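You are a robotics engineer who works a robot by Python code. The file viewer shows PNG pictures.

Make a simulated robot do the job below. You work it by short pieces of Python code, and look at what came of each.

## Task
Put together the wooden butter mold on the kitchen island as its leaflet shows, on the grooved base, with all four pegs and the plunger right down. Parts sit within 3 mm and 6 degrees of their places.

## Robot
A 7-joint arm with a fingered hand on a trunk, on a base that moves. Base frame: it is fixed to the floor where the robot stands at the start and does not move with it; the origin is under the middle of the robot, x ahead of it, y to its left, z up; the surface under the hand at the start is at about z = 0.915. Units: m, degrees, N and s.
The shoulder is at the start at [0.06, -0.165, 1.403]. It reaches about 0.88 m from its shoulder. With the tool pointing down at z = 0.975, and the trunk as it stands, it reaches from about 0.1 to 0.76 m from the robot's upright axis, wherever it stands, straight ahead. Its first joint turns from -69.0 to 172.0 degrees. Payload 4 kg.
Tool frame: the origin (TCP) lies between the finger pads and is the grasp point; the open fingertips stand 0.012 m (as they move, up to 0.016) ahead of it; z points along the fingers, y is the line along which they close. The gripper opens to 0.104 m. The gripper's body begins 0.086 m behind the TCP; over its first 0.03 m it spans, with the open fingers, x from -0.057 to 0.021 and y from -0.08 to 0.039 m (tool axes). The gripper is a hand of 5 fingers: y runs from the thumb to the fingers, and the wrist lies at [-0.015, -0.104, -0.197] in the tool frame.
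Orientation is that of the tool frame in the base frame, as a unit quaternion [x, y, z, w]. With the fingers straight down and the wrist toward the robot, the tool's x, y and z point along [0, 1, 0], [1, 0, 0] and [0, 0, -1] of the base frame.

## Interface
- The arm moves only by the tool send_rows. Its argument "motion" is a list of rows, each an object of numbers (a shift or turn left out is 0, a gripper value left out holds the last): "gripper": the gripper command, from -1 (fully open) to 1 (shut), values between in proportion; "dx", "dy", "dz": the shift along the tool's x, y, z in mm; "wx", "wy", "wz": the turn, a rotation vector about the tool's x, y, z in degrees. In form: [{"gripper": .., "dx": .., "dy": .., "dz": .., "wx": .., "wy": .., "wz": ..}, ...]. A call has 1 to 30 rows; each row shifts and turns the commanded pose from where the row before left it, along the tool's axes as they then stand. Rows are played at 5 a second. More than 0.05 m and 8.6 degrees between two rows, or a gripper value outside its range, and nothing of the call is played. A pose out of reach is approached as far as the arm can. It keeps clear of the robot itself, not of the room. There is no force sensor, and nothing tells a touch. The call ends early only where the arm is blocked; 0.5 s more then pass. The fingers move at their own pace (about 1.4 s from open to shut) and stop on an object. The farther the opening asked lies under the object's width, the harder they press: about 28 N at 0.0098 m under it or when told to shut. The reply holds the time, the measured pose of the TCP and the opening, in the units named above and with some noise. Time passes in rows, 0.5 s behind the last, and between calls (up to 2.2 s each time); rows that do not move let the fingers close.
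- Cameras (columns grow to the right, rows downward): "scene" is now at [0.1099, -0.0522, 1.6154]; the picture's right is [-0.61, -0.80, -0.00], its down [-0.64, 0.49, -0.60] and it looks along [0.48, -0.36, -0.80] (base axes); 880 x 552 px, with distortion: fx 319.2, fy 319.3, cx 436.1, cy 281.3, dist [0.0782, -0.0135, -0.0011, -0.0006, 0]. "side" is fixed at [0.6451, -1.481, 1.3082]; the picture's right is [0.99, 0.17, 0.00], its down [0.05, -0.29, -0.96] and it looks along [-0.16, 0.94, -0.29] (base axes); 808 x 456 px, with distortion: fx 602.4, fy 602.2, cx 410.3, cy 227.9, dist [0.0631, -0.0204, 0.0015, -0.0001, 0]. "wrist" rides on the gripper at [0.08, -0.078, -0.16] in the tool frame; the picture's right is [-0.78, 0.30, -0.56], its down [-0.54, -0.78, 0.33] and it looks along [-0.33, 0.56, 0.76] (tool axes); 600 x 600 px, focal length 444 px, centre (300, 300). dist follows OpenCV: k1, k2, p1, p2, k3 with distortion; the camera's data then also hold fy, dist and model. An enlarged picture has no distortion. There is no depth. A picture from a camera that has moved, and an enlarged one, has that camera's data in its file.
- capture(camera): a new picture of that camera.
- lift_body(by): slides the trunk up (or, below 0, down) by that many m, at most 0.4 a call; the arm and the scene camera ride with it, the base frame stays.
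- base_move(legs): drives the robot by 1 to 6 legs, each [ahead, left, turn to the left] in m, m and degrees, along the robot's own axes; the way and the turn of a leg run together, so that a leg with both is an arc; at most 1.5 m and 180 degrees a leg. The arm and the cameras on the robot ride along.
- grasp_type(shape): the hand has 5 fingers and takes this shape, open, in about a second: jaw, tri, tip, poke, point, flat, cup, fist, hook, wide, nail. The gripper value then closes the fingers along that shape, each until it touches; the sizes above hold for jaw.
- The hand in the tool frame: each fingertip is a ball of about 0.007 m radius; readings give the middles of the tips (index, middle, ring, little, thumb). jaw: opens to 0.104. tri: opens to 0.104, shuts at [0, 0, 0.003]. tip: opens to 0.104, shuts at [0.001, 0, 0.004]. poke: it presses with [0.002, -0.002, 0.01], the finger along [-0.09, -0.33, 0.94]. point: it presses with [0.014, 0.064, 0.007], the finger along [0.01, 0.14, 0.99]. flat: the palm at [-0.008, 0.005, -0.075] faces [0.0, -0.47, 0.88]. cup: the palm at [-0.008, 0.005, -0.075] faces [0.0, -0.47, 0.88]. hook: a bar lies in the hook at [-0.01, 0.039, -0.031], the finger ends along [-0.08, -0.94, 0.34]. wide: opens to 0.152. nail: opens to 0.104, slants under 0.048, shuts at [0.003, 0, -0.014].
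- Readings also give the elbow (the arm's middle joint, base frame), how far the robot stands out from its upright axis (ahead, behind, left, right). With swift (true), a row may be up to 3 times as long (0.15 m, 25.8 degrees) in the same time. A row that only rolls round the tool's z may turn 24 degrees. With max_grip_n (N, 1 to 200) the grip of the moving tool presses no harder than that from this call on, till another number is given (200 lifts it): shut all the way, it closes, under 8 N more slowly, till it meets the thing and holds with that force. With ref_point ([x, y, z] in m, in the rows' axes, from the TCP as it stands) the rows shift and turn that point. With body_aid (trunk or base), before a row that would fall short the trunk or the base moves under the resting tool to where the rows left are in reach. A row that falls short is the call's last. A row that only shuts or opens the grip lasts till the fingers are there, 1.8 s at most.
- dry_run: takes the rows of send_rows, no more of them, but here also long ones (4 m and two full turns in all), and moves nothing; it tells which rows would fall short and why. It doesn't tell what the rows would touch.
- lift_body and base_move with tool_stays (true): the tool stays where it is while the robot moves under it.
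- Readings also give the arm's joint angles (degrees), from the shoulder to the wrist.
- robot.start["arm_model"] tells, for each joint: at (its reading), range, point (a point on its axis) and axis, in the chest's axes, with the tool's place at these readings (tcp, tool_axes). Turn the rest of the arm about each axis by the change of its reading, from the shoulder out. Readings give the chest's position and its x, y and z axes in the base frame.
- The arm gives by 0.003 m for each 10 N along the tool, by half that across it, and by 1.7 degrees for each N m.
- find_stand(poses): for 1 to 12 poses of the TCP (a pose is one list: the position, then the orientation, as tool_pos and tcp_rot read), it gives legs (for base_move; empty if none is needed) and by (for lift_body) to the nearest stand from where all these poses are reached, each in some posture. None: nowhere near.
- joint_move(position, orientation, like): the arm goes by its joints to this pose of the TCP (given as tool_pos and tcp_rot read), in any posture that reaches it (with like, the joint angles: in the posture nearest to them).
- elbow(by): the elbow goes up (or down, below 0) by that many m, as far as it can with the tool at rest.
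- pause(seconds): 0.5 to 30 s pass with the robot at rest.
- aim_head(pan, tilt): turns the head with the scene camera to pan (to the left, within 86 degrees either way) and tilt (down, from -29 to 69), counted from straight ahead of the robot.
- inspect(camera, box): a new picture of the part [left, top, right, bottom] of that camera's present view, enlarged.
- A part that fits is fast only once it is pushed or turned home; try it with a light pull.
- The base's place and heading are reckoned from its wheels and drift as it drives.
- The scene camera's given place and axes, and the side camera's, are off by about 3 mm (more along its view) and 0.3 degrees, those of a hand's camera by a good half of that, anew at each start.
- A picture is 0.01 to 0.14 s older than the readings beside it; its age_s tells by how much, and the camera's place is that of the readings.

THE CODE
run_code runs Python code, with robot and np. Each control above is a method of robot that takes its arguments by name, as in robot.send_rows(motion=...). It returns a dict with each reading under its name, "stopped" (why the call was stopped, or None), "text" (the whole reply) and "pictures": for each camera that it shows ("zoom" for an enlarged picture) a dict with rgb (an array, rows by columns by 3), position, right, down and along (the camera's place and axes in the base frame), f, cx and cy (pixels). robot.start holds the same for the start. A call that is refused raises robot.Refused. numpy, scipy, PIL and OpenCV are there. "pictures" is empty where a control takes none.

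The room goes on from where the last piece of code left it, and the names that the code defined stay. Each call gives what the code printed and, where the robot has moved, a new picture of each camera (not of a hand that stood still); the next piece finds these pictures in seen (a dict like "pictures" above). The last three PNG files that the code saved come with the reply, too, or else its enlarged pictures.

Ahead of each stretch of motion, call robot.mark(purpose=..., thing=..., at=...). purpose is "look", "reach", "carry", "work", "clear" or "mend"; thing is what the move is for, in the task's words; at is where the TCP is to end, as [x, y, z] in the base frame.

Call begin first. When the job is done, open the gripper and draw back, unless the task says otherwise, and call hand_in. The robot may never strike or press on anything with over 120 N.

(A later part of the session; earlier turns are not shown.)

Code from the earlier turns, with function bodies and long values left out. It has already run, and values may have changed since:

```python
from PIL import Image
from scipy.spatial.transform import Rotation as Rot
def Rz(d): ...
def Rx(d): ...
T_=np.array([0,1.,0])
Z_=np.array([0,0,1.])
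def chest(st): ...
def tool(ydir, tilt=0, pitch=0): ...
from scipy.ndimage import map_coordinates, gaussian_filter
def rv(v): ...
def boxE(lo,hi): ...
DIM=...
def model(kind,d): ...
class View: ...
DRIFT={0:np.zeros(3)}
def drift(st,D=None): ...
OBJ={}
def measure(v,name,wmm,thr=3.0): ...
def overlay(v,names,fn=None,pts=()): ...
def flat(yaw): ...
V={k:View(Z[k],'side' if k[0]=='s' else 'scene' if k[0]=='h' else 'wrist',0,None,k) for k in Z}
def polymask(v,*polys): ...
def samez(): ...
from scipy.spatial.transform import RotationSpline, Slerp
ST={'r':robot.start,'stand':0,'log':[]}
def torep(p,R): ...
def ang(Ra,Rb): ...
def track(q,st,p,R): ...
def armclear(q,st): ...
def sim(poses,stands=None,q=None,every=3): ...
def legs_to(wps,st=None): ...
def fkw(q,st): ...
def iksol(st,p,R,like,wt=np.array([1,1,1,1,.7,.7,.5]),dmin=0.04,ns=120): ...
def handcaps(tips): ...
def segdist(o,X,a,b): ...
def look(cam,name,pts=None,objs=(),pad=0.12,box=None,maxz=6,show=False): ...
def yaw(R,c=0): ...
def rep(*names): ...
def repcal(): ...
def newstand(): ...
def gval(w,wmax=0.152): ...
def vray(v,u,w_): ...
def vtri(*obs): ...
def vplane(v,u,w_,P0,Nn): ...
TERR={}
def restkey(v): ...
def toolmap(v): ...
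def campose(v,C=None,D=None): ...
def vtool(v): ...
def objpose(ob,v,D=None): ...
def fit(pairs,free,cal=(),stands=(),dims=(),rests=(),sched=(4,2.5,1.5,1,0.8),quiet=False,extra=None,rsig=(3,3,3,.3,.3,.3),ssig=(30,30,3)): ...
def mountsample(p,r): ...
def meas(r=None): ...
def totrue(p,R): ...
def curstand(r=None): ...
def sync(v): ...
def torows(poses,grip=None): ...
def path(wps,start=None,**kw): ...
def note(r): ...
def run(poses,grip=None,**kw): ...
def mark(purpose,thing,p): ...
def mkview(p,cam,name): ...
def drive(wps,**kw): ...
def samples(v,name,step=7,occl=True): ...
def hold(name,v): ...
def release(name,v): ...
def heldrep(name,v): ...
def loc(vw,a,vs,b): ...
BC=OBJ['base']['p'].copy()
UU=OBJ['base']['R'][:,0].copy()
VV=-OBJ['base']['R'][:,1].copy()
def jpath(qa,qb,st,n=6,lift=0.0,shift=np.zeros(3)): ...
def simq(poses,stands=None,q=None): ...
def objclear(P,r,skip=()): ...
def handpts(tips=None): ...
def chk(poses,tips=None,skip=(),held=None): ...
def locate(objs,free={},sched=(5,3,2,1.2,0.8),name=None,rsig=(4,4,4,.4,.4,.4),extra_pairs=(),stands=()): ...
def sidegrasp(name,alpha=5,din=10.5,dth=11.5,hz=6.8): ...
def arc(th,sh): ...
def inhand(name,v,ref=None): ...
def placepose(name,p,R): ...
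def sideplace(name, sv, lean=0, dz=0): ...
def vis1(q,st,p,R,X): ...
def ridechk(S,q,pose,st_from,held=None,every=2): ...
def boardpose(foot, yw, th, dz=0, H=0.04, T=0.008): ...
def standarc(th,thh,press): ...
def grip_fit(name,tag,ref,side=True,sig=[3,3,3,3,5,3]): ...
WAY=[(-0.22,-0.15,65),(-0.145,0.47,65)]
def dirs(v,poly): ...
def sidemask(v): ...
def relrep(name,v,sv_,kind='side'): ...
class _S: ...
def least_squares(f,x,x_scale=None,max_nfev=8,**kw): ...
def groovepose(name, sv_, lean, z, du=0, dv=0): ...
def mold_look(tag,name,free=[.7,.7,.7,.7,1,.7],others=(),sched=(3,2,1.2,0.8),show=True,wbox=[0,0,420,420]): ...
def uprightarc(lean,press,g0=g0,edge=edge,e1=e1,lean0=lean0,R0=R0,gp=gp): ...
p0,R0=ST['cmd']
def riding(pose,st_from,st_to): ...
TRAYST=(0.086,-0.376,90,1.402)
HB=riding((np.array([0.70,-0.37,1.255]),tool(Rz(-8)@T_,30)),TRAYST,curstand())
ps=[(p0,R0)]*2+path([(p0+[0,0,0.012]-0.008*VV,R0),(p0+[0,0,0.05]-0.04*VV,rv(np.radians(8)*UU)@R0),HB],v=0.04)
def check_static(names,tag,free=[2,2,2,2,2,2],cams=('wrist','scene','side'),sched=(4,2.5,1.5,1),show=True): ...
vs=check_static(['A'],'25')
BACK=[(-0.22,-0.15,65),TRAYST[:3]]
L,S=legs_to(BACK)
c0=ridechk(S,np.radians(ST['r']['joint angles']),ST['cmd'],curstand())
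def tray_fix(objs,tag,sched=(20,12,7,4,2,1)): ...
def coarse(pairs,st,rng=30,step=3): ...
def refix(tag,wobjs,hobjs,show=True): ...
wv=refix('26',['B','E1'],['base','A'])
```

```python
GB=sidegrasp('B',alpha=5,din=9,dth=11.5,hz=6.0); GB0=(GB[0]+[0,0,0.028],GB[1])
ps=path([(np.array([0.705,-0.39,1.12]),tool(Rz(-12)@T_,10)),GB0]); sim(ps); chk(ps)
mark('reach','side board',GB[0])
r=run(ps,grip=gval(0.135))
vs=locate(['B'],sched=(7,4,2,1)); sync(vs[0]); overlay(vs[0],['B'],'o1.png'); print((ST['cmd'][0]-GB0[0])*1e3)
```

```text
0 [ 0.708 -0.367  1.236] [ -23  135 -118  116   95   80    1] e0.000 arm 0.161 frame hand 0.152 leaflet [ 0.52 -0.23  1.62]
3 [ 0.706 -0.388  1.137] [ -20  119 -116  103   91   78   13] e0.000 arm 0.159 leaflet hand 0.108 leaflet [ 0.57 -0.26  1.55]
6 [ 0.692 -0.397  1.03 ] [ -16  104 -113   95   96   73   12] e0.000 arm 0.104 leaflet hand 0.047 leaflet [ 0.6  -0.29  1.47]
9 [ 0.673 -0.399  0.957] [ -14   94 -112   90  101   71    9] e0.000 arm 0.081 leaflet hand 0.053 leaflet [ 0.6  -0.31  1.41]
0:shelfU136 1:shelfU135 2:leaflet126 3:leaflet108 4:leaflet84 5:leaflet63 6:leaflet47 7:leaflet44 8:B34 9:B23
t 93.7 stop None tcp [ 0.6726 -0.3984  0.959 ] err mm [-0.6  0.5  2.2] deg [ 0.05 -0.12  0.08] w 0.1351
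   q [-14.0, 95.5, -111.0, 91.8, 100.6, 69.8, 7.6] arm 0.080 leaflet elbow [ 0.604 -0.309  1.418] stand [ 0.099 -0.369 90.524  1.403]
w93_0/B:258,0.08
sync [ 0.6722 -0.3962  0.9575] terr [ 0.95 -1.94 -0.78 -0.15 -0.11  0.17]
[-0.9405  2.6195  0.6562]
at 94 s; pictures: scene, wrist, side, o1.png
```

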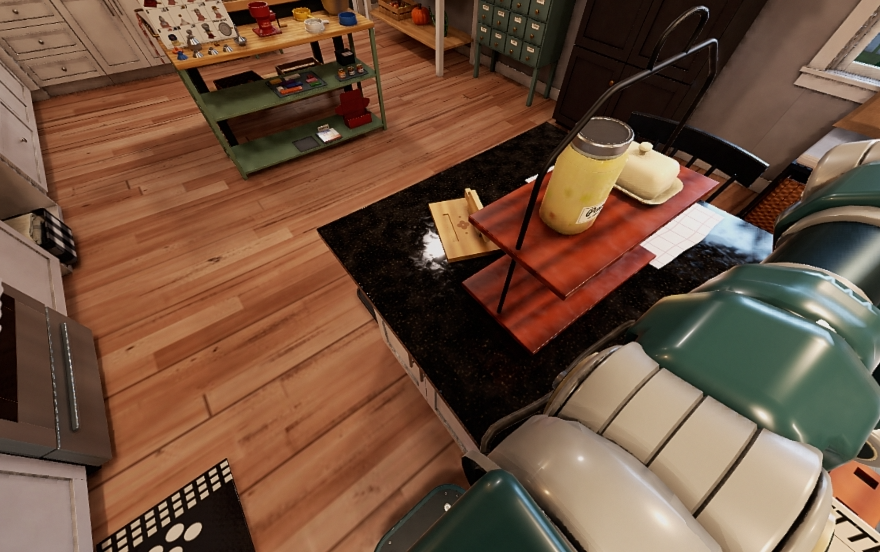

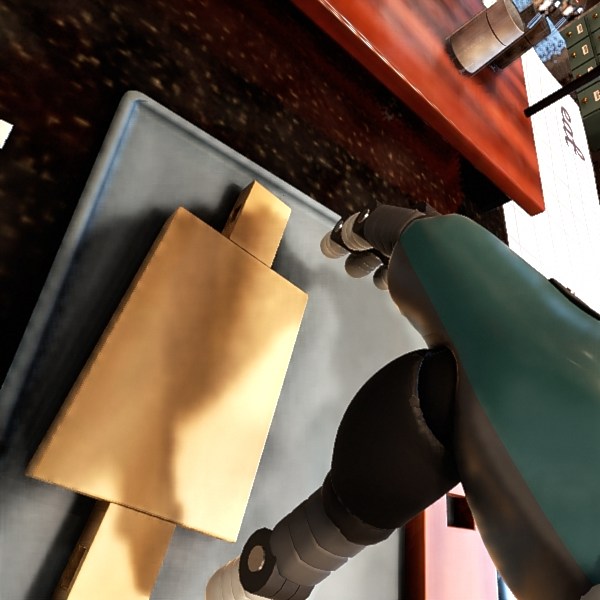

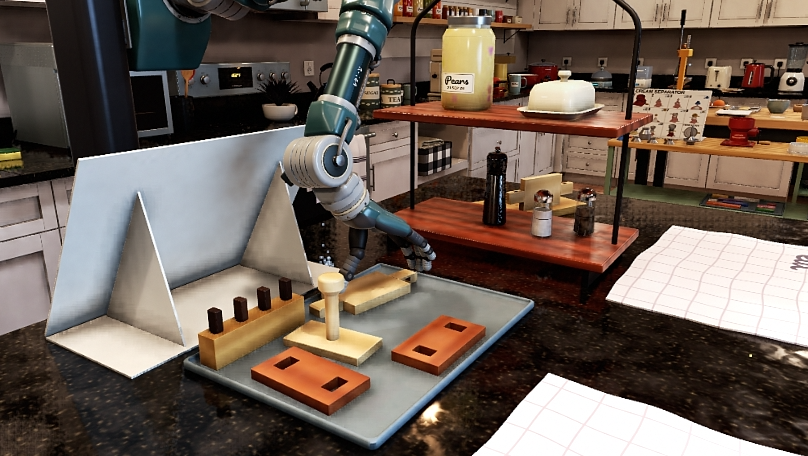

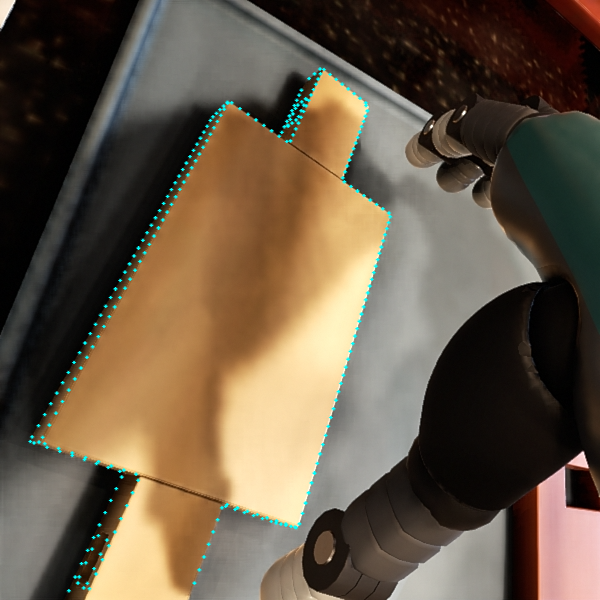

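```python
ps=path([(GB[0]+[0,0,0.012],GB[1]),GB],v=0.012)
r=run(ps+[GB]*3,grip=[gval(0.134)]*len(ps)+[gval(0.126),gval(0.119),gval(0.114)],max_grip_n=22); print(r['fingertips'])
sv=look('side','s27',objs=['B'])
vs=locate(['B'],{'B':[1,2,0.3,.3,.3,1]},sched=(3,2,1),extra_pairs=[(sv,'B')]); tp,tR=vtool(vs[0]); print('off',(tp-GB[0])*1e3); rep('B')
hold('B',vs[0]); RA0=OBJ['B']['R'].copy(); inhand('B',vs[0],RA0)
pA,RA=objpose(OBJ['B'],vs[0]); f0=pA-RA@np.array([0,0.008,0.04]); y0=yaw(RA); ST['map']=toolmap(vs[0])
keys=[(f0[:2],y0,6,0.0003),(f0[:2]+[0.008,0.002],y0+1,13,0.0005),(f0[:2]+[0.05,0.012],y0+5,22,0.001),(f0[:2]+[0.1,0.02],y0+9,35,0.001),((0.74,-0.362),90,48,0.003),((0.75,-0.36),90,55,0.03)]
wps=[placepose('B',*boardpose(*k)) for k in keys]
ps=path(wps,v=0.02,w=5.5); q=sim(ps); chk(ps,held='B')
```

```text
t 96.5 stop None tcp [ 0.6724 -0.4009  0.9301] err mm [-0.8 -2.1  1.3] deg [ 0.09 -0.06  0.03] w 0.1208
   q [-13.8, 91.2, -110.6, 87.8, 102.3, 69.1, 7.8] arm 0.082 leaflet elbow [ 0.604 -0.315  1.394] stand [ 0.099 -0.369 90.524  1.403]
[[0.0064, 0.0693, -0.0042], [-0.0111, 0.0601, -0.0002], [-0.0286, 0.0641, -0.0016], [-0.0434, 0.061, -0.022], [0.0001, -0.0608, -0.0012]]
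w95_0/B:219,0.06 s27/B:133,0.15
off [-0.6415 -0.4994  1.6454]
B [ 0.641  -0.3901  0.9307] yaw 80.10
B p [32.7  1.  -3.2] rel rot [0. 0. 0.] tips in part [[66.0, 3.0, 31.5], [55.4, 0.6, 48.5], [-64.2, 1.2, 27.6]]
0 [ 0.672 -0.399  0.933] [ -14   91 -111   89  105   70    4] e0.000 arm 0.075 leaflet hand 0.060 leaflet [ 0.6  -0.31  1.39]
3 [ 0.69  -0.39   0.952] [ -13   94 -110   96  116   72  -15] e0.000 arm 0.050 leaflet hand 0.049 leaflet [ 0.6  -0.31  1.41]
6 [ 0.743 -0.371  0.967] [ -12   94 -108   93  122   74  -26] e0.000 arm 0.070 leaflet hand 0.070 strut [ 0.6  -0.31  1.41]
9 [ 0.781 -0.366  0.982] [ -11   91 -108   90  131   82  -39] e0.000 arm 0.073 leaflet hand 0.080 leaflet [ 0.6  -0.31  1.39]
12 [ 0.785 -0.364  1.017] [ -11   93 -108   94  136   89  -47] e0.000 arm 0.060 leaflet hand 0.063 leaflet [ 0.6  -0.31  1.4 ]
0:tray-0 1:tray1 2:tray1 3:tray1 4:tray1 5:tray1 6:tray1 7:tray1 8:tray1 9:tray2 10:tray11 11:tray24 12:tray30
at 96 s; pictures: scene, wrist, side, 292_zoom.png, 294_zoom.png
```

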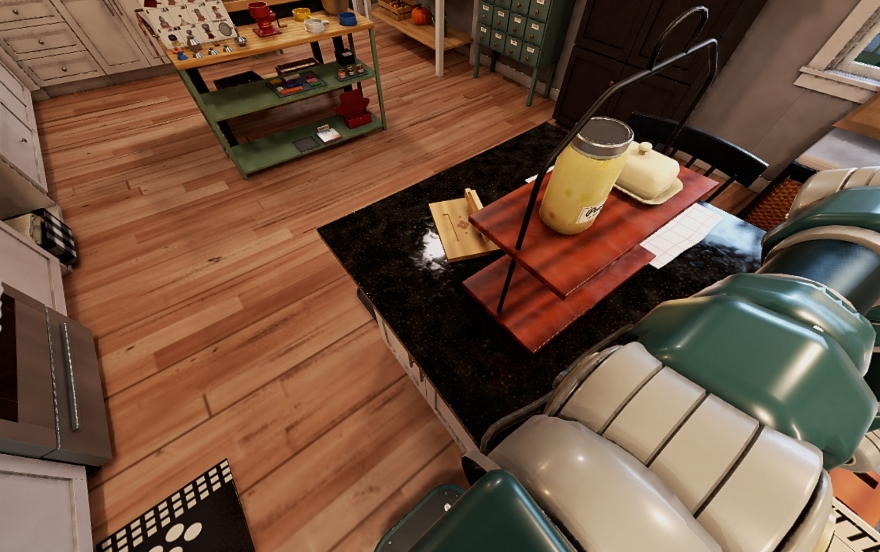

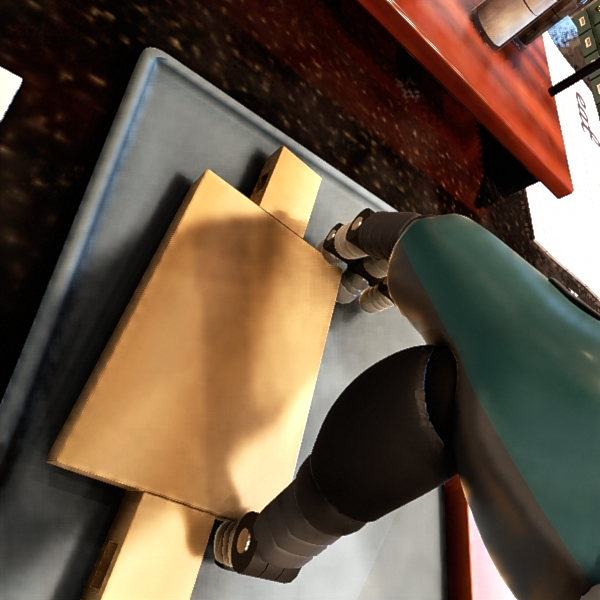

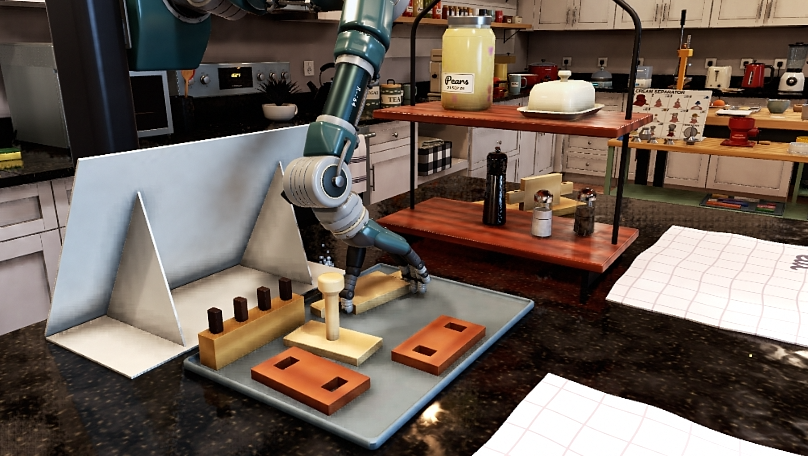

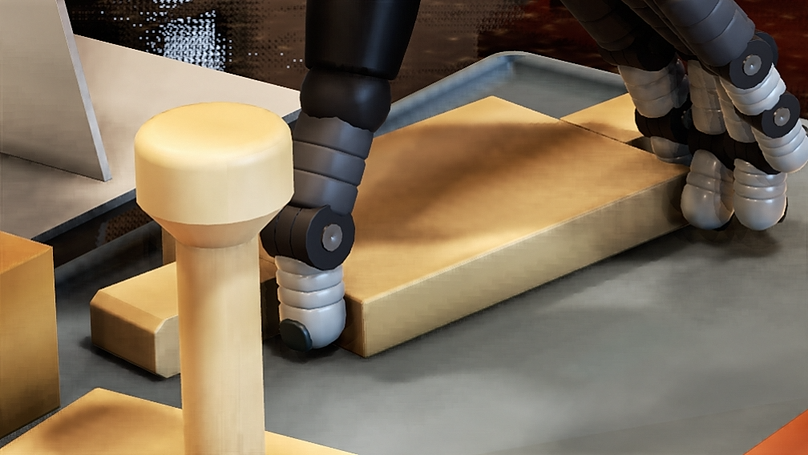

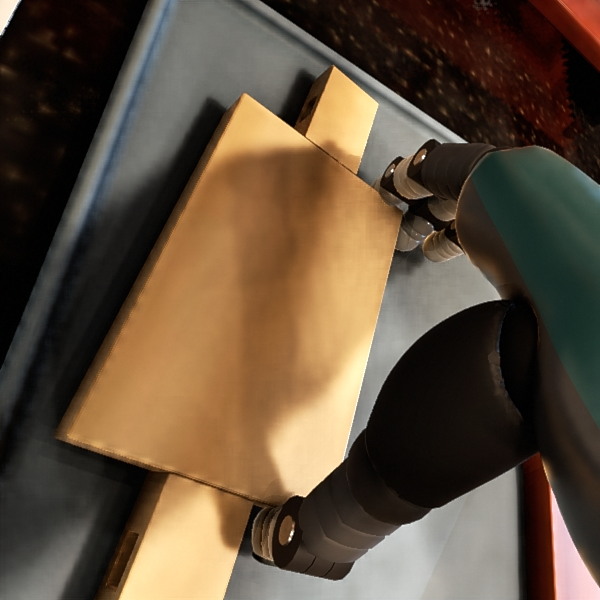

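```python
def quiet(): Image.fromarray(np.zeros((8,8,3),np.uint8)).save('none.png')
sync(vs[0]); release('B',vs[0]); p0,R0=ST['cmd']; G2=(p0+[0,0.0008,-0.002],R0@Rx(0.3))
OBJ['B'].update(p=G2[1].T@(OBJ['B']['p']-G2[0]),R=G2[1].T@OBJ['B']['R'],held=True); RA0=OBJ['B']['R'].copy()
wps=[placepose('B',*boardpose(*k)) for k in keys]
ps=path(wps,v=0.02,w=5.5,start=G2)
mark('carry','side board',wps[-1][0])
r=run([(p0,R0),G2,G2,G2,G2]+ps,grip=[gval(0.125),gval(0.125),gval(0.122),gval(0.117),gval(0.114),gval(0.112),gval(0.105)]+[gval(0.085)]*(len(ps)-2)); print(r['fingertips'])
wv=grip_fit('B','28',RA0,sig=[3,3,3,3,6,3]); overlay(V['s28'],['B'],'o1.png')
```

```text
sync [ 0.6725 -0.3993  0.9304] terr [ 1.16 -0.41 -0.41 -0.08 -0.21 -0.  ]
t 101.2 stop None tcp [ 0.7886 -0.3618  1.0117] err mm [ 1.7  1.1 -3.8] deg [-0.19  0.17 -0.12] w 0.1171
   q [-11.4, 93.4, -106.3, 94.5, 136.2, 87.8, -47.5] arm 0.061 leaflet elbow [ 0.604 -0.31   1.405] stand [ 0.099 -0.369 90.524  1.403]
[[0.007, 0.072, -0.0058], [-0.011, 0.0592, 0.001], [-0.0279, 0.0637, -0.0007], [-0.0434, 0.061, -0.022], [0.0013, -0.0563, 0.0012]]
w28/B:224,0.10 s28/B:240,0.15
B p [33.5  4.6 -4.1] rel rot [-1.22 -1.31  0.21] tips in part [[65.2, 1.3, 31.6], [50.8, -3.9, 48.9], [-63.3, -1.3, 27.6]]
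at 101 s; pictures: scene, wrist, side, o1.png
```

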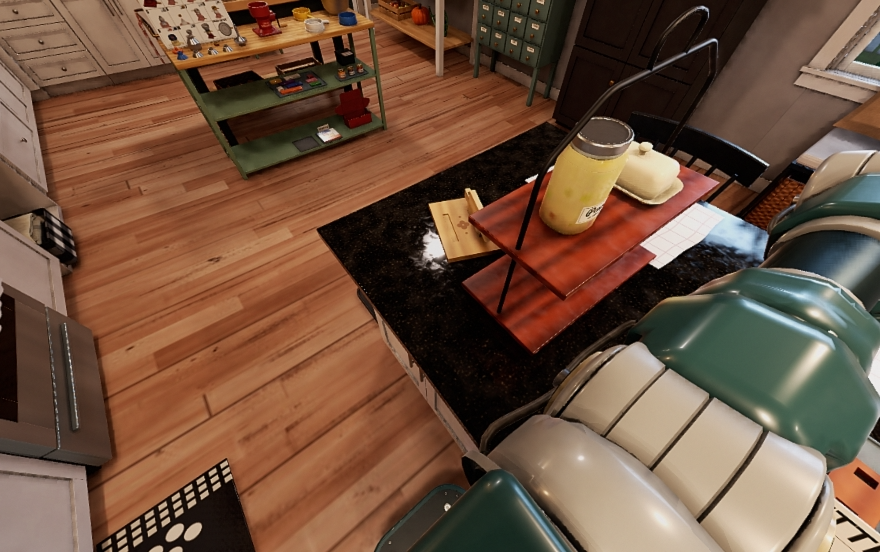

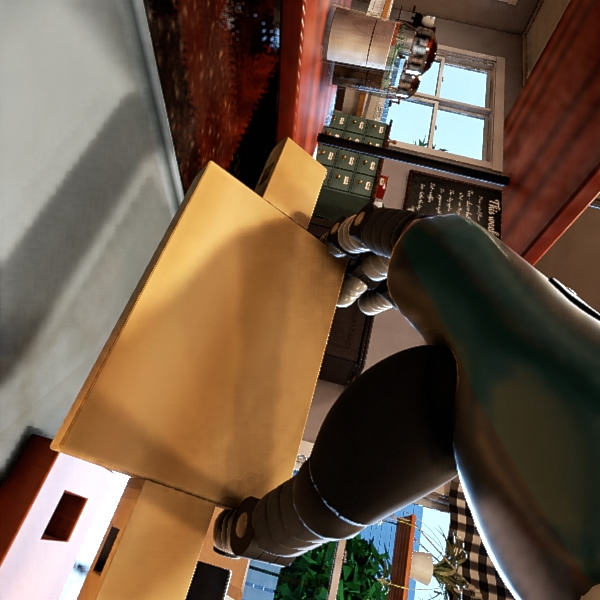

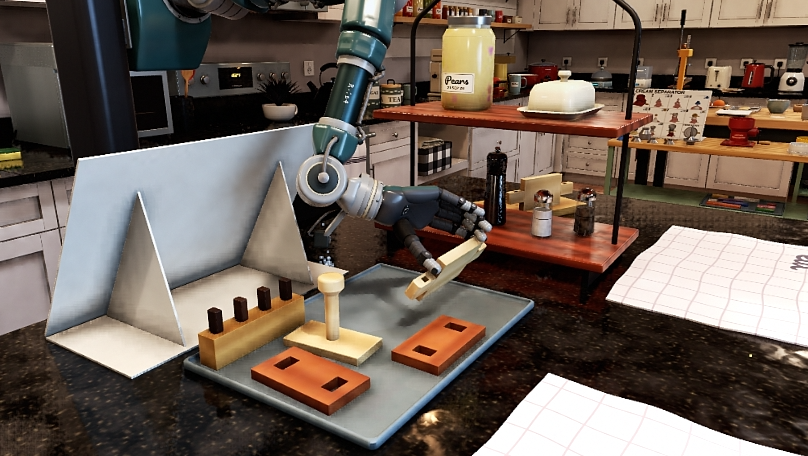

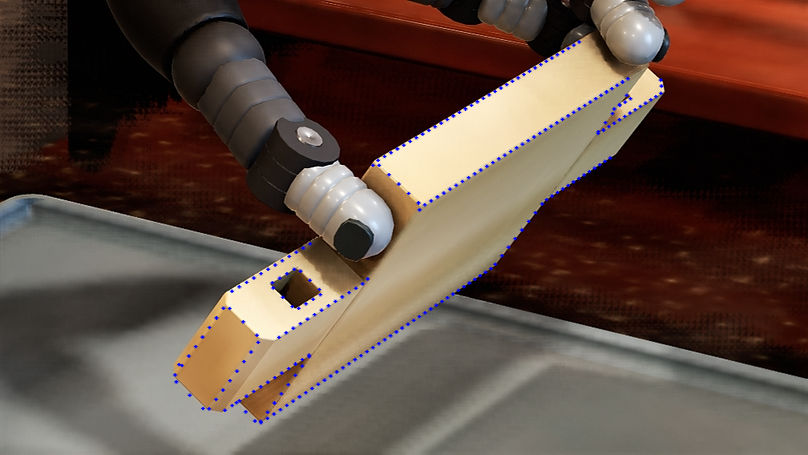

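```python
sync(wv); p0,R0=ST['cmd']
def intips(name,v): o=OBJ[name]; return (np.array(v.tips)[[0,4]]-o['p'])@o['R']*1e3
t_before=intips('B',wv)
C1=(np.array([0.785,-0.365,1.15]),R0); C2=(np.array([0.728,-0.36,1.295]),R0)
ps=path([C1,C2],v=0.03); chk(ps,held='B')
mark('carry','side board',C2[0]); r=run(ps)
wv=grip_fit('B','29',RA0,side=False)
if r['gripper_width']>0.108 and np.abs(intips('B',wv)-t_before)[:,1].max()<1.6:
    L,S=legs_to(WAY); c0=ridechk(S,np.radians(r['joint angles']),ST['cmd'],curstand(),'B')
    mark('carry','side board',c0[0]); r=drive(WAY); grip_fit('B','30',RA0,side=False); refix('31',['base'],['base'])
```

```text
sync [ 0.7882 -0.3608  1.0134] terr [ 0.45  0.68  1.61  0.03 -0.01 -0.01]
0:tray39 1:leaflet53 2:leaflet50 3:leaflet53 4:leaflet63 5:leaflet63 6:leaflet59 7:leaflet61 8:leaflet70 9:leaflet84 10:leaflet97 11:leaflet104
t 104.0 stop None tcp [ 0.7271 -0.3588  1.2946] err mm [-0.9  1.2 -0.4] deg [ 0.13  0.08 -0.01] w 0.1165
   q [-21.5, 135.9, -119.8, 127.0, 117.1, 95.1, -30.8] arm 0.167 leaflet elbow [ 0.512 -0.23   1.621] stand [ 0.099 -0.369 90.524  1.402]
w29/B:225,0.12
B p [33.2  3.5 -3.2] rel rot [-0.97 -0.95  0.14] tips in part [[65.7, 2.1, 31.6], [51.9, -2.5, 48.7], [-64.8, -0.5, 28.7]]
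arm leaflet160 leaflet169 leaflet204 leaflet257 frame303 frame294 frame257 frame242 frame231 frame257
0:leaflet100 1:leaflet109 2:leaflet81 3:leaflet58 4:leaflet47 5:leaflet49 6:leaflet68 7:leaflet90 8:leaflet114 9:leaflet142 10:shelfU146 11:shelfU116 12:shelfU107 13:frame75 14:frame57 15:frame60 16:shelfU96 17:shelfU114 18:shelfU126 19:shelfU140
foot 0.311
legs [[0.1472, 0.3608, -25.52], [0.5936, 0.1941, 0.0]]
t 110.4 stop None tcp [0.4303 0.2156 1.2941] err mm [0. 0. 0.] deg [0. 0. 0.] w 0.1165
   q [-21.5, 135.9, -119.8, 127.0, 117.1, 95.2, -30.9] arm 0.295 frame elbow [0.281 0.426 1.623] stand [-0.151  0.474 65.624  1.403]
w30/B:223,0.11
B p [32.9  3.5 -2.9] rel rot [-1.16 -0.89  0.14] tips in part [[64.8, 1.5, 31.7], [52.0, -2.4, 48.3], [-64.8, 0.1, 28.3]]
w31/base:18,0.20 h31/base:20,0.20
sync [0.4329 0.2083 1.2941] terr [ 0.15 -0.69 -0.06 -0.03  0.03 -0.08]
[21.96 -5.82 -1.23] [-0.148  0.47  65.402  1.403]
at 110 s; pictures: scene, wrist, side, o1.png
```

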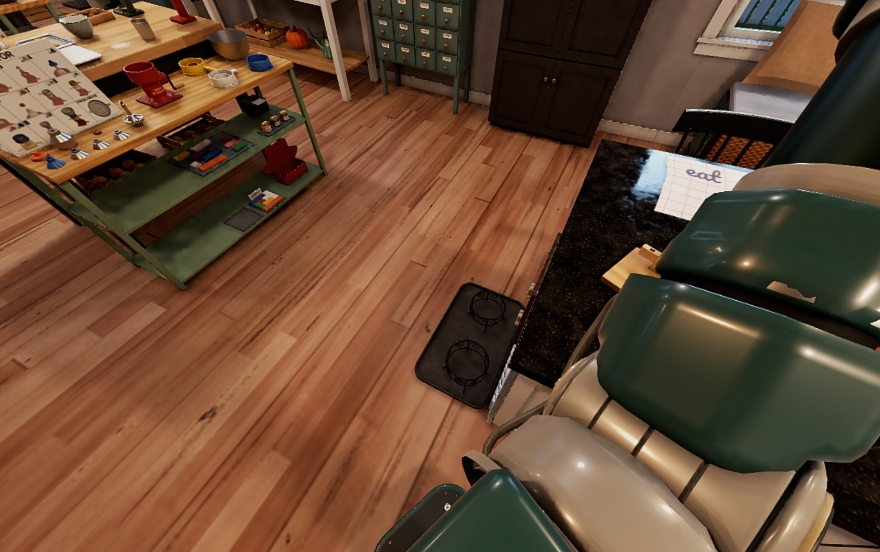

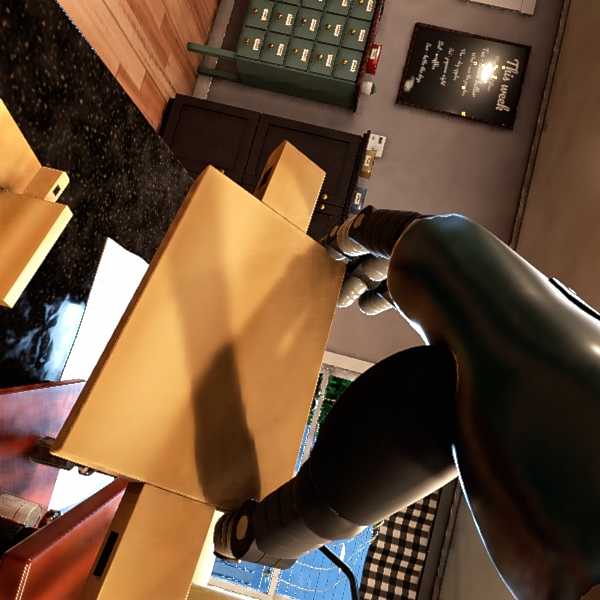

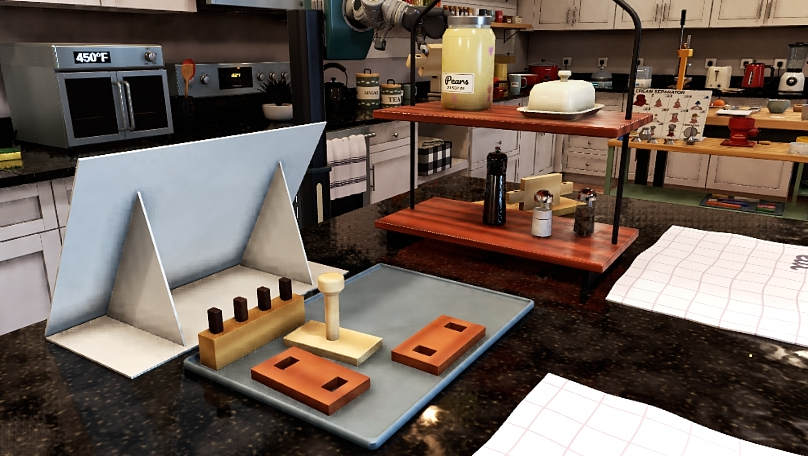

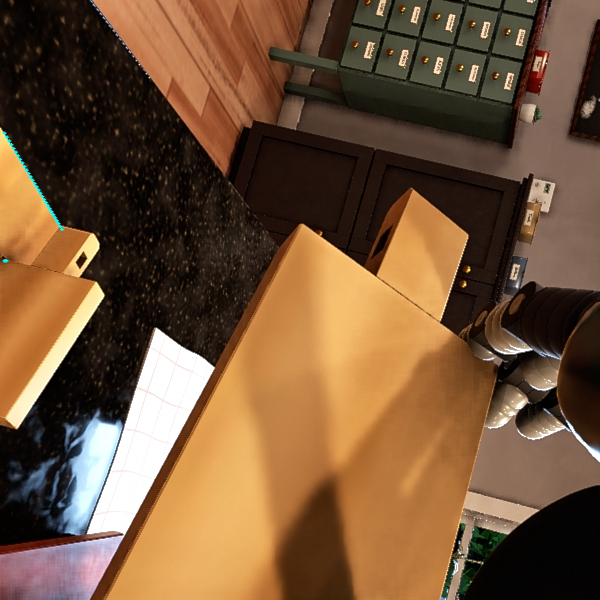

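```python
refix('31',['A','base'],['base'],show=False)
PF=groovepose('B',-1,13.5,15); c0=ST['cmd']; chk([groovepose('B',-1,13.5,-6.5)])
ps=path([(np.array([0.54,0.255,1.15]),Slerp([0,1],Rot.from_matrix([c0[1],PF[1]]))(0.55).as_matrix()),PF],v=0.035); sim(ps,every=4); chk(ps,held='B')
mark('carry','side board',groovepose('B',-1,13.5,-5)[0]); r=run(ps)
wv=mold_look('32','B',others=['A'],sched=(6,4,2.5,1.5,0.8),show=False); inhand('B',wv,RA0); relrep('B',wv,1)
overlay(V['wb32'],['B','A','base'],'o1.png'); overlay(V['h32'],['B','A','base'],'o2.png')
```

```text
w31/A:84,0.43 w31/base:16,0.10 h31/base:20,0.17
sync [0.434  0.2072 1.2951] terr [ 1.48 -2.26  0.97 -0.04 -0.03 -0.19]
[22.29 -3.96 -1.37] [-0.148  0.472 65.268  1.403]
0:counter4
0 [0.443 0.212 1.285] [ -21  134 -117  125  120   93  -32] e0.000 arm 0.273 shelfU hand 0.176 shelfU [0.29 0.41 1.62]
4 [0.514 0.248 1.189] [-18 122 -98 116 136  87 -51] e0.000 arm 0.188 shelfU hand 0.131 shelfU [0.32 0.37 1.56]
8 [0.582 0.263 1.081] [-15 101 -86  94 143  83 -66] e0.000 arm 0.148 shelfU hand 0.144 shelfU [0.34 0.33 1.44]
11 [0.615 0.265 1.021] [-13  88 -82  77 142  79 -70] e0.000 arm 0.088 counter hand 0.152 shelfL [0.33 0.31 1.37]
0:shelfU123 1:shelfU104 2:shelfU86 3:shelfU77 4:shelfU78 5:shelfU85 6:shelfU99 7:base104 8:base75 9:base47 10:base25 11:base15
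t 113.7 stop None tcp [0.6156 0.2635 1.0219] err mm [ 0.4 -2.   0.5] deg [-0.    0.29 -0.3 ] w 0.1165
   q [-11.3, 88.9, -83.6, 79.8, 142.6, 80.5, -71.7] arm 0.093 counter elbow [0.334 0.311 1.378] stand [-0.148  0.472 65.268  1.404]
w32/B:222,0.14 wb32/base:220,0.09 h32/base:96,0.14 h32/B:59,0.31 s32/B:91,0.17 s32/base:47,0.17 wb32/A:3,0.48 h32/A:55,0.34 s32/A:207,0.15
B p [33.3  3.4 -3.1] rel rot [-1.18  0.78 -0.39] tips in part [[64.7, 3.5, 31.4], [51.6, -1.2, 49.3], [-65.0, 0.9, 28.2]]
B foot corners (u,v,z): [[-61.3, -34.7, 16.6], [-61.2, -50.1, 20.9], [58.7, -34.2, 15.5], [58.8, -49.7, 19.8]] lean 15.6
at 114 s; pictures: scene, wrist, side, o1.png, o2.png
```

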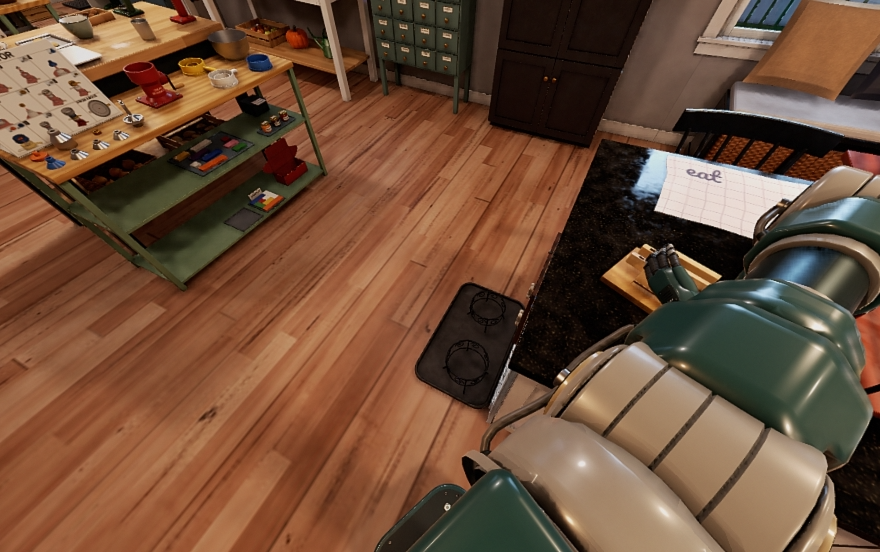

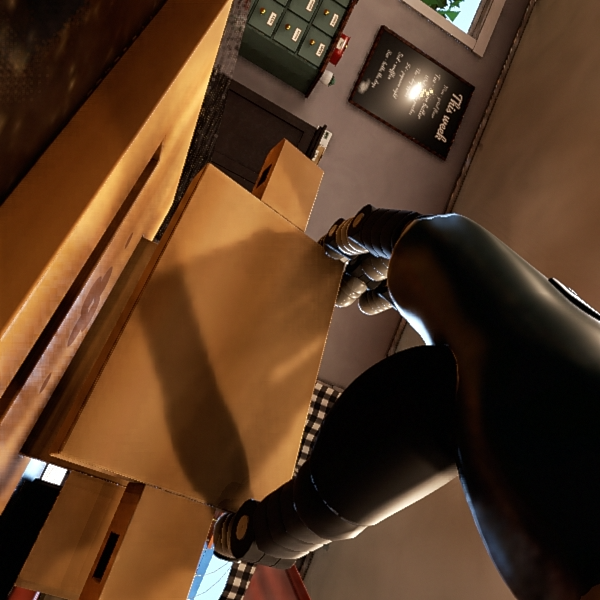

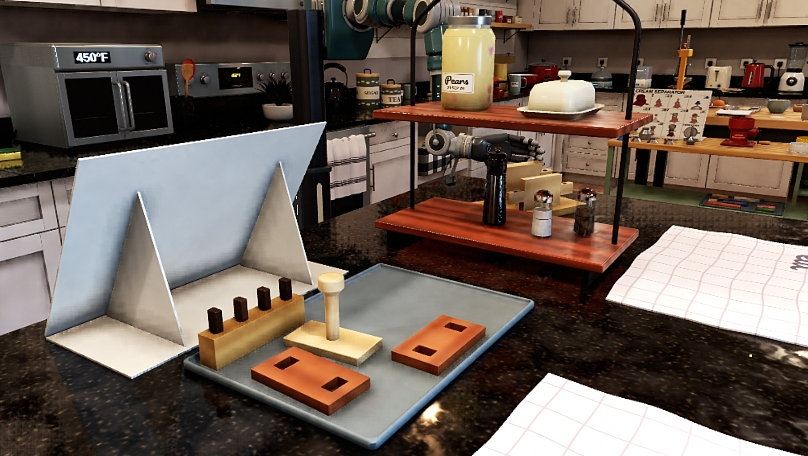

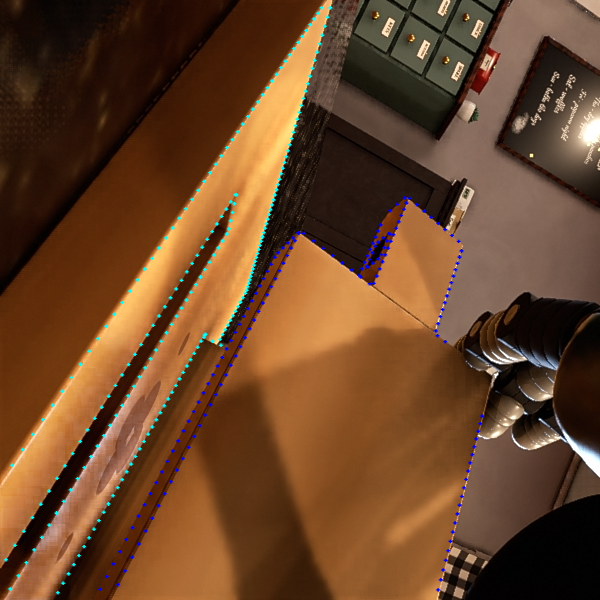

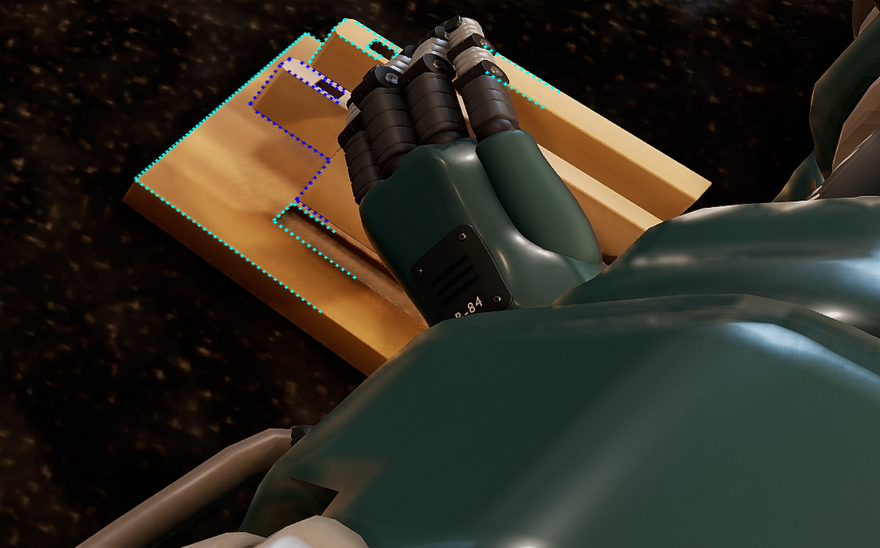

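```python
sync(wv); T1=groovepose('B',-1,15,2.5,dv=0.2)
r=run(path([T1],v=0.007)); wv=mold_look('33','B',others=['A'],show=False); relrep('B',wv,1)
def footuvz(name,v):
    p,R=objpose(OBJ[name],v); return ((p+R@np.array([0,-0.008,-0.04])-BC)@np.stack([UU,VV,Z_],1)*1e3),np.degrees(np.arcsin(R[:,0]@VV)),np.degrees(np.arcsin(R[2,0]))
f,yw,rl=footuvz('B',wv); print(f,yw,rl)
if abs(f[0])<1.3 and abs(f[1]+32.4)<1.3 and abs(yw)<0.6:
    sync(wv); p0,R0=ST['cmd']; dxy=(-f[0]*0.8*UU+(-32.3-f[1])*VV)/1e3
    r=run([(p0+dxy+[0,0,-0.0005],R0)]+path([(p0+dxy+[0,0,(-5.8-f[2])/1e3],R0)],v=0.003,start=(p0+dxy,R0)))
    wv=mold_look('34','B',others=['A'],wbox=[20,130,370,480],show=False); inhand('B',wv,RA0); relrep('B',wv,1); print((vtool(wv)[0]-ST['cmd'][0])*1e3)
    overlay(V['h34'],['B','A','base'],'o1.png')
```

```text
sync [0.615  0.2645 1.0227] terr [ 1.91 -2.    1.83  0.1   0.08 -0.31]
t 114.9 stop None tcp [0.6153 0.2647 1.0084] err mm [-1.1 -0.  -0.8] deg [-0.07 -0.14  0.08] w 0.1165
   q [-11.1, 85.8, -83.2, 76.2, 142.0, 80.7, -71.8] arm 0.076 counter elbow [0.33 0.31 1.36] stand [-0.148  0.472 65.215  1.404]
w33/B:223,0.10 wb33/base:165,0.13 h33/base:80,0.13 h33/B:58,0.37 s33/B:64,0.19 s33/base:47,0.15 h33/A:73,0.23 s33/A:207,0.17
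B foot corners (u,v,z): [[-60.2, -33.8, 1.8], [-60.2, -49.2, 5.9], [59.8, -33.2, 1.8], [59.8, -48.7, 6.0]] lean 15.1
[ -0.226  -33.5088   1.8059] 0.27386613228080026 0.01529097493800848
sync [0.6156 0.2648 1.0085] terr [ 2.17 -1.78  1.94  0.08  0.23 -0.43]
t 116.6 stop None tcp [0.6193 0.2644 1.0038] err mm [ 2.5 -0.1  2.9] deg [ 0.17 -0.32 -0.01] w 0.1153
   q [-10.9, 84.7, -83.0, 74.2, 141.7, 80.0, -71.4] arm 0.069 counter elbow [0.329 0.309 1.352] stand [-0.148  0.473 65.176  1.403]
w34/B:157,0.29 wb34/base:92,0.13 h34/base:79,0.13 h34/B:57,0.25 s34/B:36,0.64 s34/base:47,0.20 wb34/A:5,0.51 h34/A:76,0.22 s34/A:207,0.15
B p [32.7  3.3 -3.8] rel rot [-1.23 -0.9   0.9 ] tips in part [[66.9, 0.9, 31.9], [51.1, -3.9, 47.7], [-63.8, 0.4, 30.5]]
B foot corners (u,v,z): [[-58.1, -28.8, -3.2], [-58.2, -44.4, 0.4], [61.8, -28.8, -0.3], [61.8, -44.4, 3.3]] lean 13.0
[ 2.6161 -0.0336  3.4711]
at 117 s; pictures: scene, wrist, side, o1.png
```

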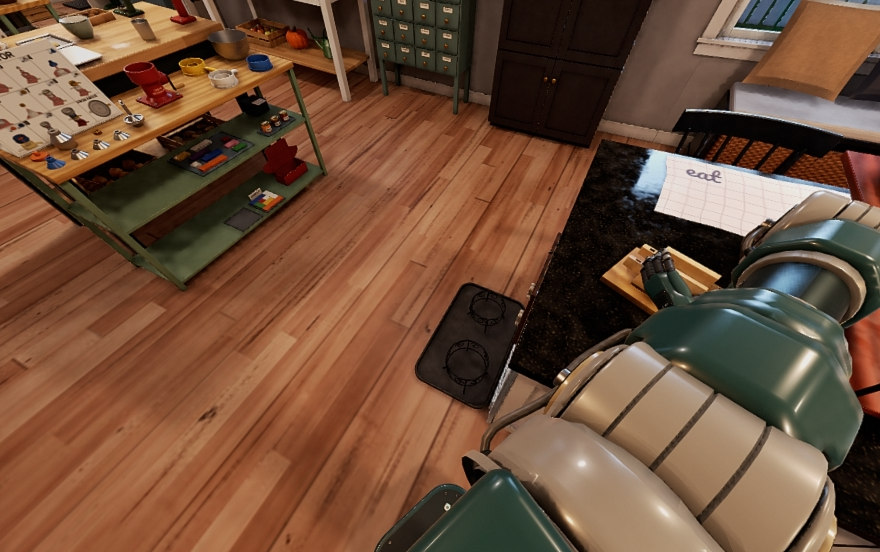

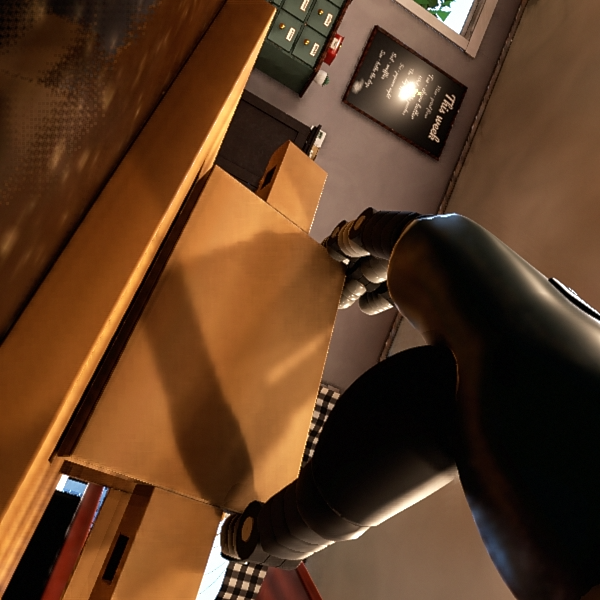

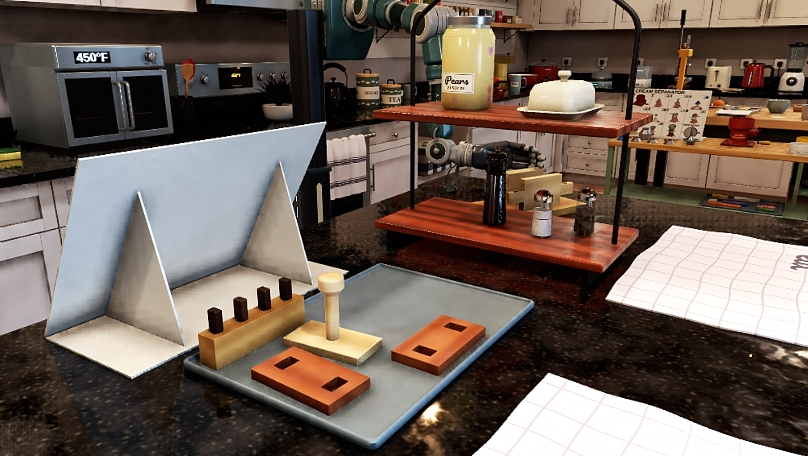

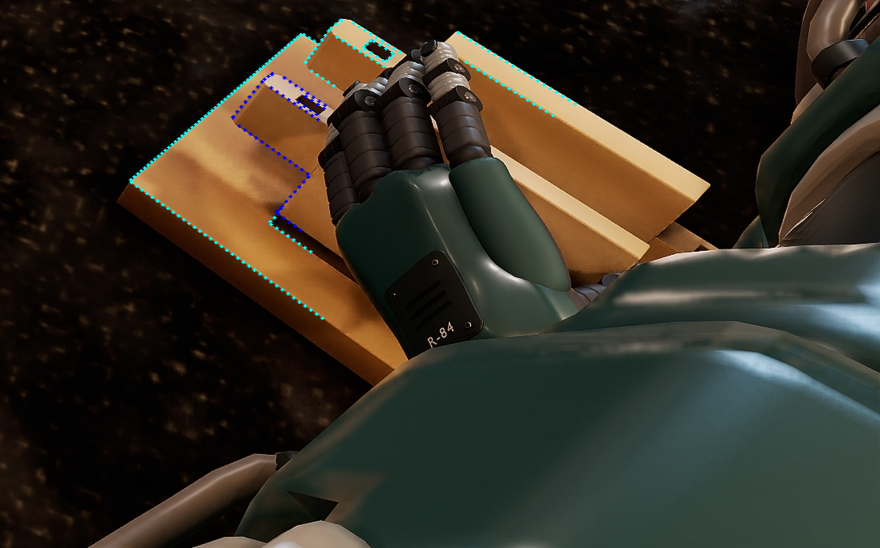

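```python
wv=mold_look('34','B',others=['A'],wbox=[20,130,370,480],show=False,free=[2,2,2,2,3,2],sched=(4,3,2,1.2,0.8)); inhand('B',wv,RA0); relrep('B',wv,1); print((vtool(wv)[0]-ST['cmd'][0])*1e3,TERR[restkey(wv)])
overlay(V['wb34'],['B','base'],'o1.png'); overlay(V['s34'],['B','A','base'],'o2.png')
pA,RA=objpose(OBJ['B'],wv); look('scene','hz',pts=[pA+RA@np.array([0.06,0,-0.04])],show=True)
```

```text
w34/B:151,0.27 wb34/base:91,0.11 h34/base:80,0.11 h34/B:59,0.46 s34/B:38,0.54 s34/base:47,0.20 wb34/A:4,0.41 h34/A:75,0.22 s34/A:207,0.15
B p [33.4  2.8 -6.1] rel rot [-0.21 -3.    1.1 ] tips in part [[67.4, -1.1, 32.5], [51.8, -6.8, 48.1], [-63.3, -4.3, 31.6]]
B foot corners (u,v,z): [[-58.0, -29.8, -3.7], [-57.7, -45.5, -0.6], [62.0, -27.0, -0.8], [62.3, -42.7, 2.3]] lean 11.0
[ 4.0345 -0.1224  3.3628] [ 3.7405 -1.9266  2.3844  0.0436  0.2357 -0.1548]
at 117 s; pictures: o1.png, o2.png, hz.png
```

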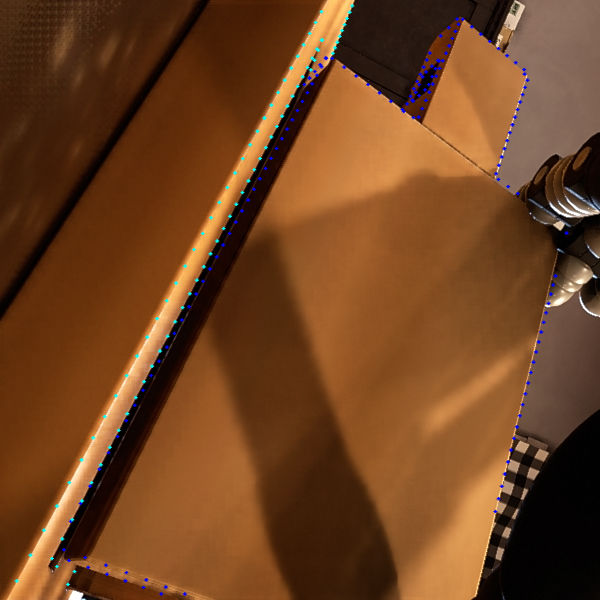

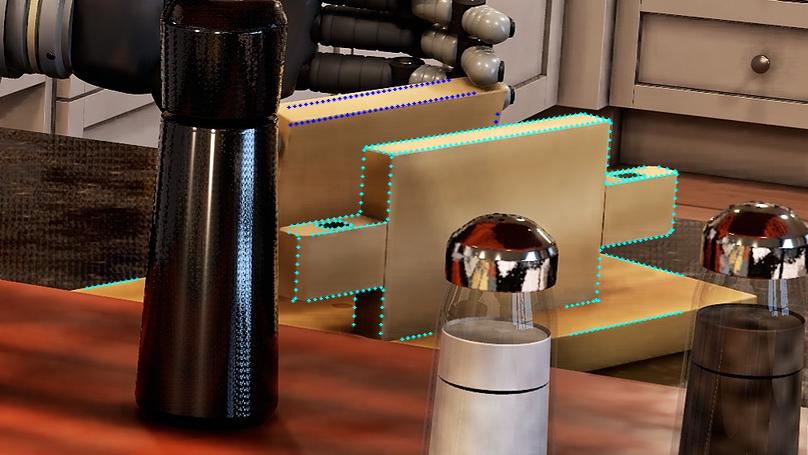

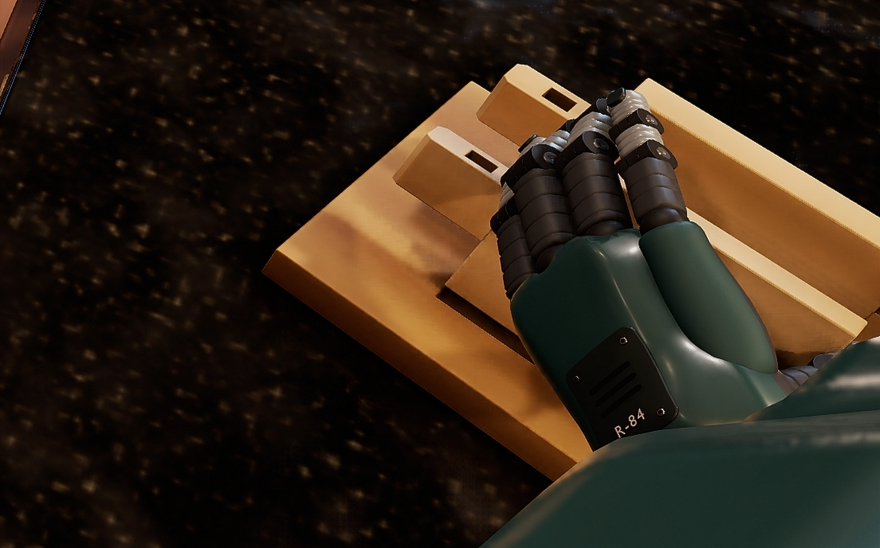

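```python
def pnp(name,obs,sig=[5,5,5,5,5,5]):
    o=OBJ[name];p0,R0=o['p'].copy(),o['R'].copy();sg=np.array(sig,float)
    def f(x):
        o['p']=p0+x[:3]/1e3;o['R']=rv(np.radians(x[3:]))@R0; out=[]
        for v,L,uv in obs: p,R=objpose(o,v); out+=list((v.pr(p+R@np.array(L)/1e3,*campose(v))-uv)/1.5)
        return np.r_[out,x/sg]
    s=least_squares(f,np.zeros(6),x_scale=sg); print('pnp res',(f(s.x)[:-6]*1.5).round(1))
W_=V['wb34']; TERR[restkey(W_)]=np.array([2.6,-1.8,2.2,0.05,0.23,-0.3])
fit([(W_,'base')],{},rests=[W_],sched=(2,1),rsig=(3,3,3,.3,.3,.3))
pnp('B',[(W_,[60,8,-40],(335,58)),(W_,[-60,8,-40],(84,561)),(W_,[60,8,40],(558,250)),(W_,[100,8,-13],(463,22)),(W_,[100,8,13],(526,75)),(W_,[60,8,-13],(420,121))])
wv=mold_look('34','B',others=['A'],wbox=[20,130,370,480],show=False,free=[1,1,1,1,1,1],sched=(1.5,1,0.8)); inhand('B',wv,RA0); relrep('B',wv,1); print((vtool(wv)[0]-ST['cmd'][0])*1e3,TERR[restkey(wv)])
overlay(V['wb34'],['B','base'],'o1.png'); overlay(V['h34'],['B','A','base'],'o2.png')
```

```text
wb34/base:91,0.09
pnp res [  2.7  -1.3  -2.    1.3  -1.3 -12.8   0.2   0.3  -0.6   6.4   1.6   4.8]
w34/B:218,0.10 wb34/base:132,0.17 h34/base:79,0.10 h34/B:55,0.31 s34/B:60,0.16 s34/base:47,0.20 wb34/A:5,0.25 h34/A:76,0.25 s34/A:207,0.15
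B p [30.8  3.8 -3.3] rel rot [-1.02  1.87 -0.56] tips in part [[65.8, 3.0, 31.4], [49.6, -1.1, 47.0], [-64.9, 2.0, 26.9]]
B foot corners (u,v,z): [[-58.9, -30.8, 0.3], [-58.9, -46.2, 4.7], [61.1, -30.9, 0.3], [61.1, -46.3, 4.7]] lean 15.8
[1.6853 0.2508 3.6114] [ 1.413  -1.6071  2.633   0.0207  0.208  -0.1694]
at 117 s; pictures: o1.png, o2.png
```

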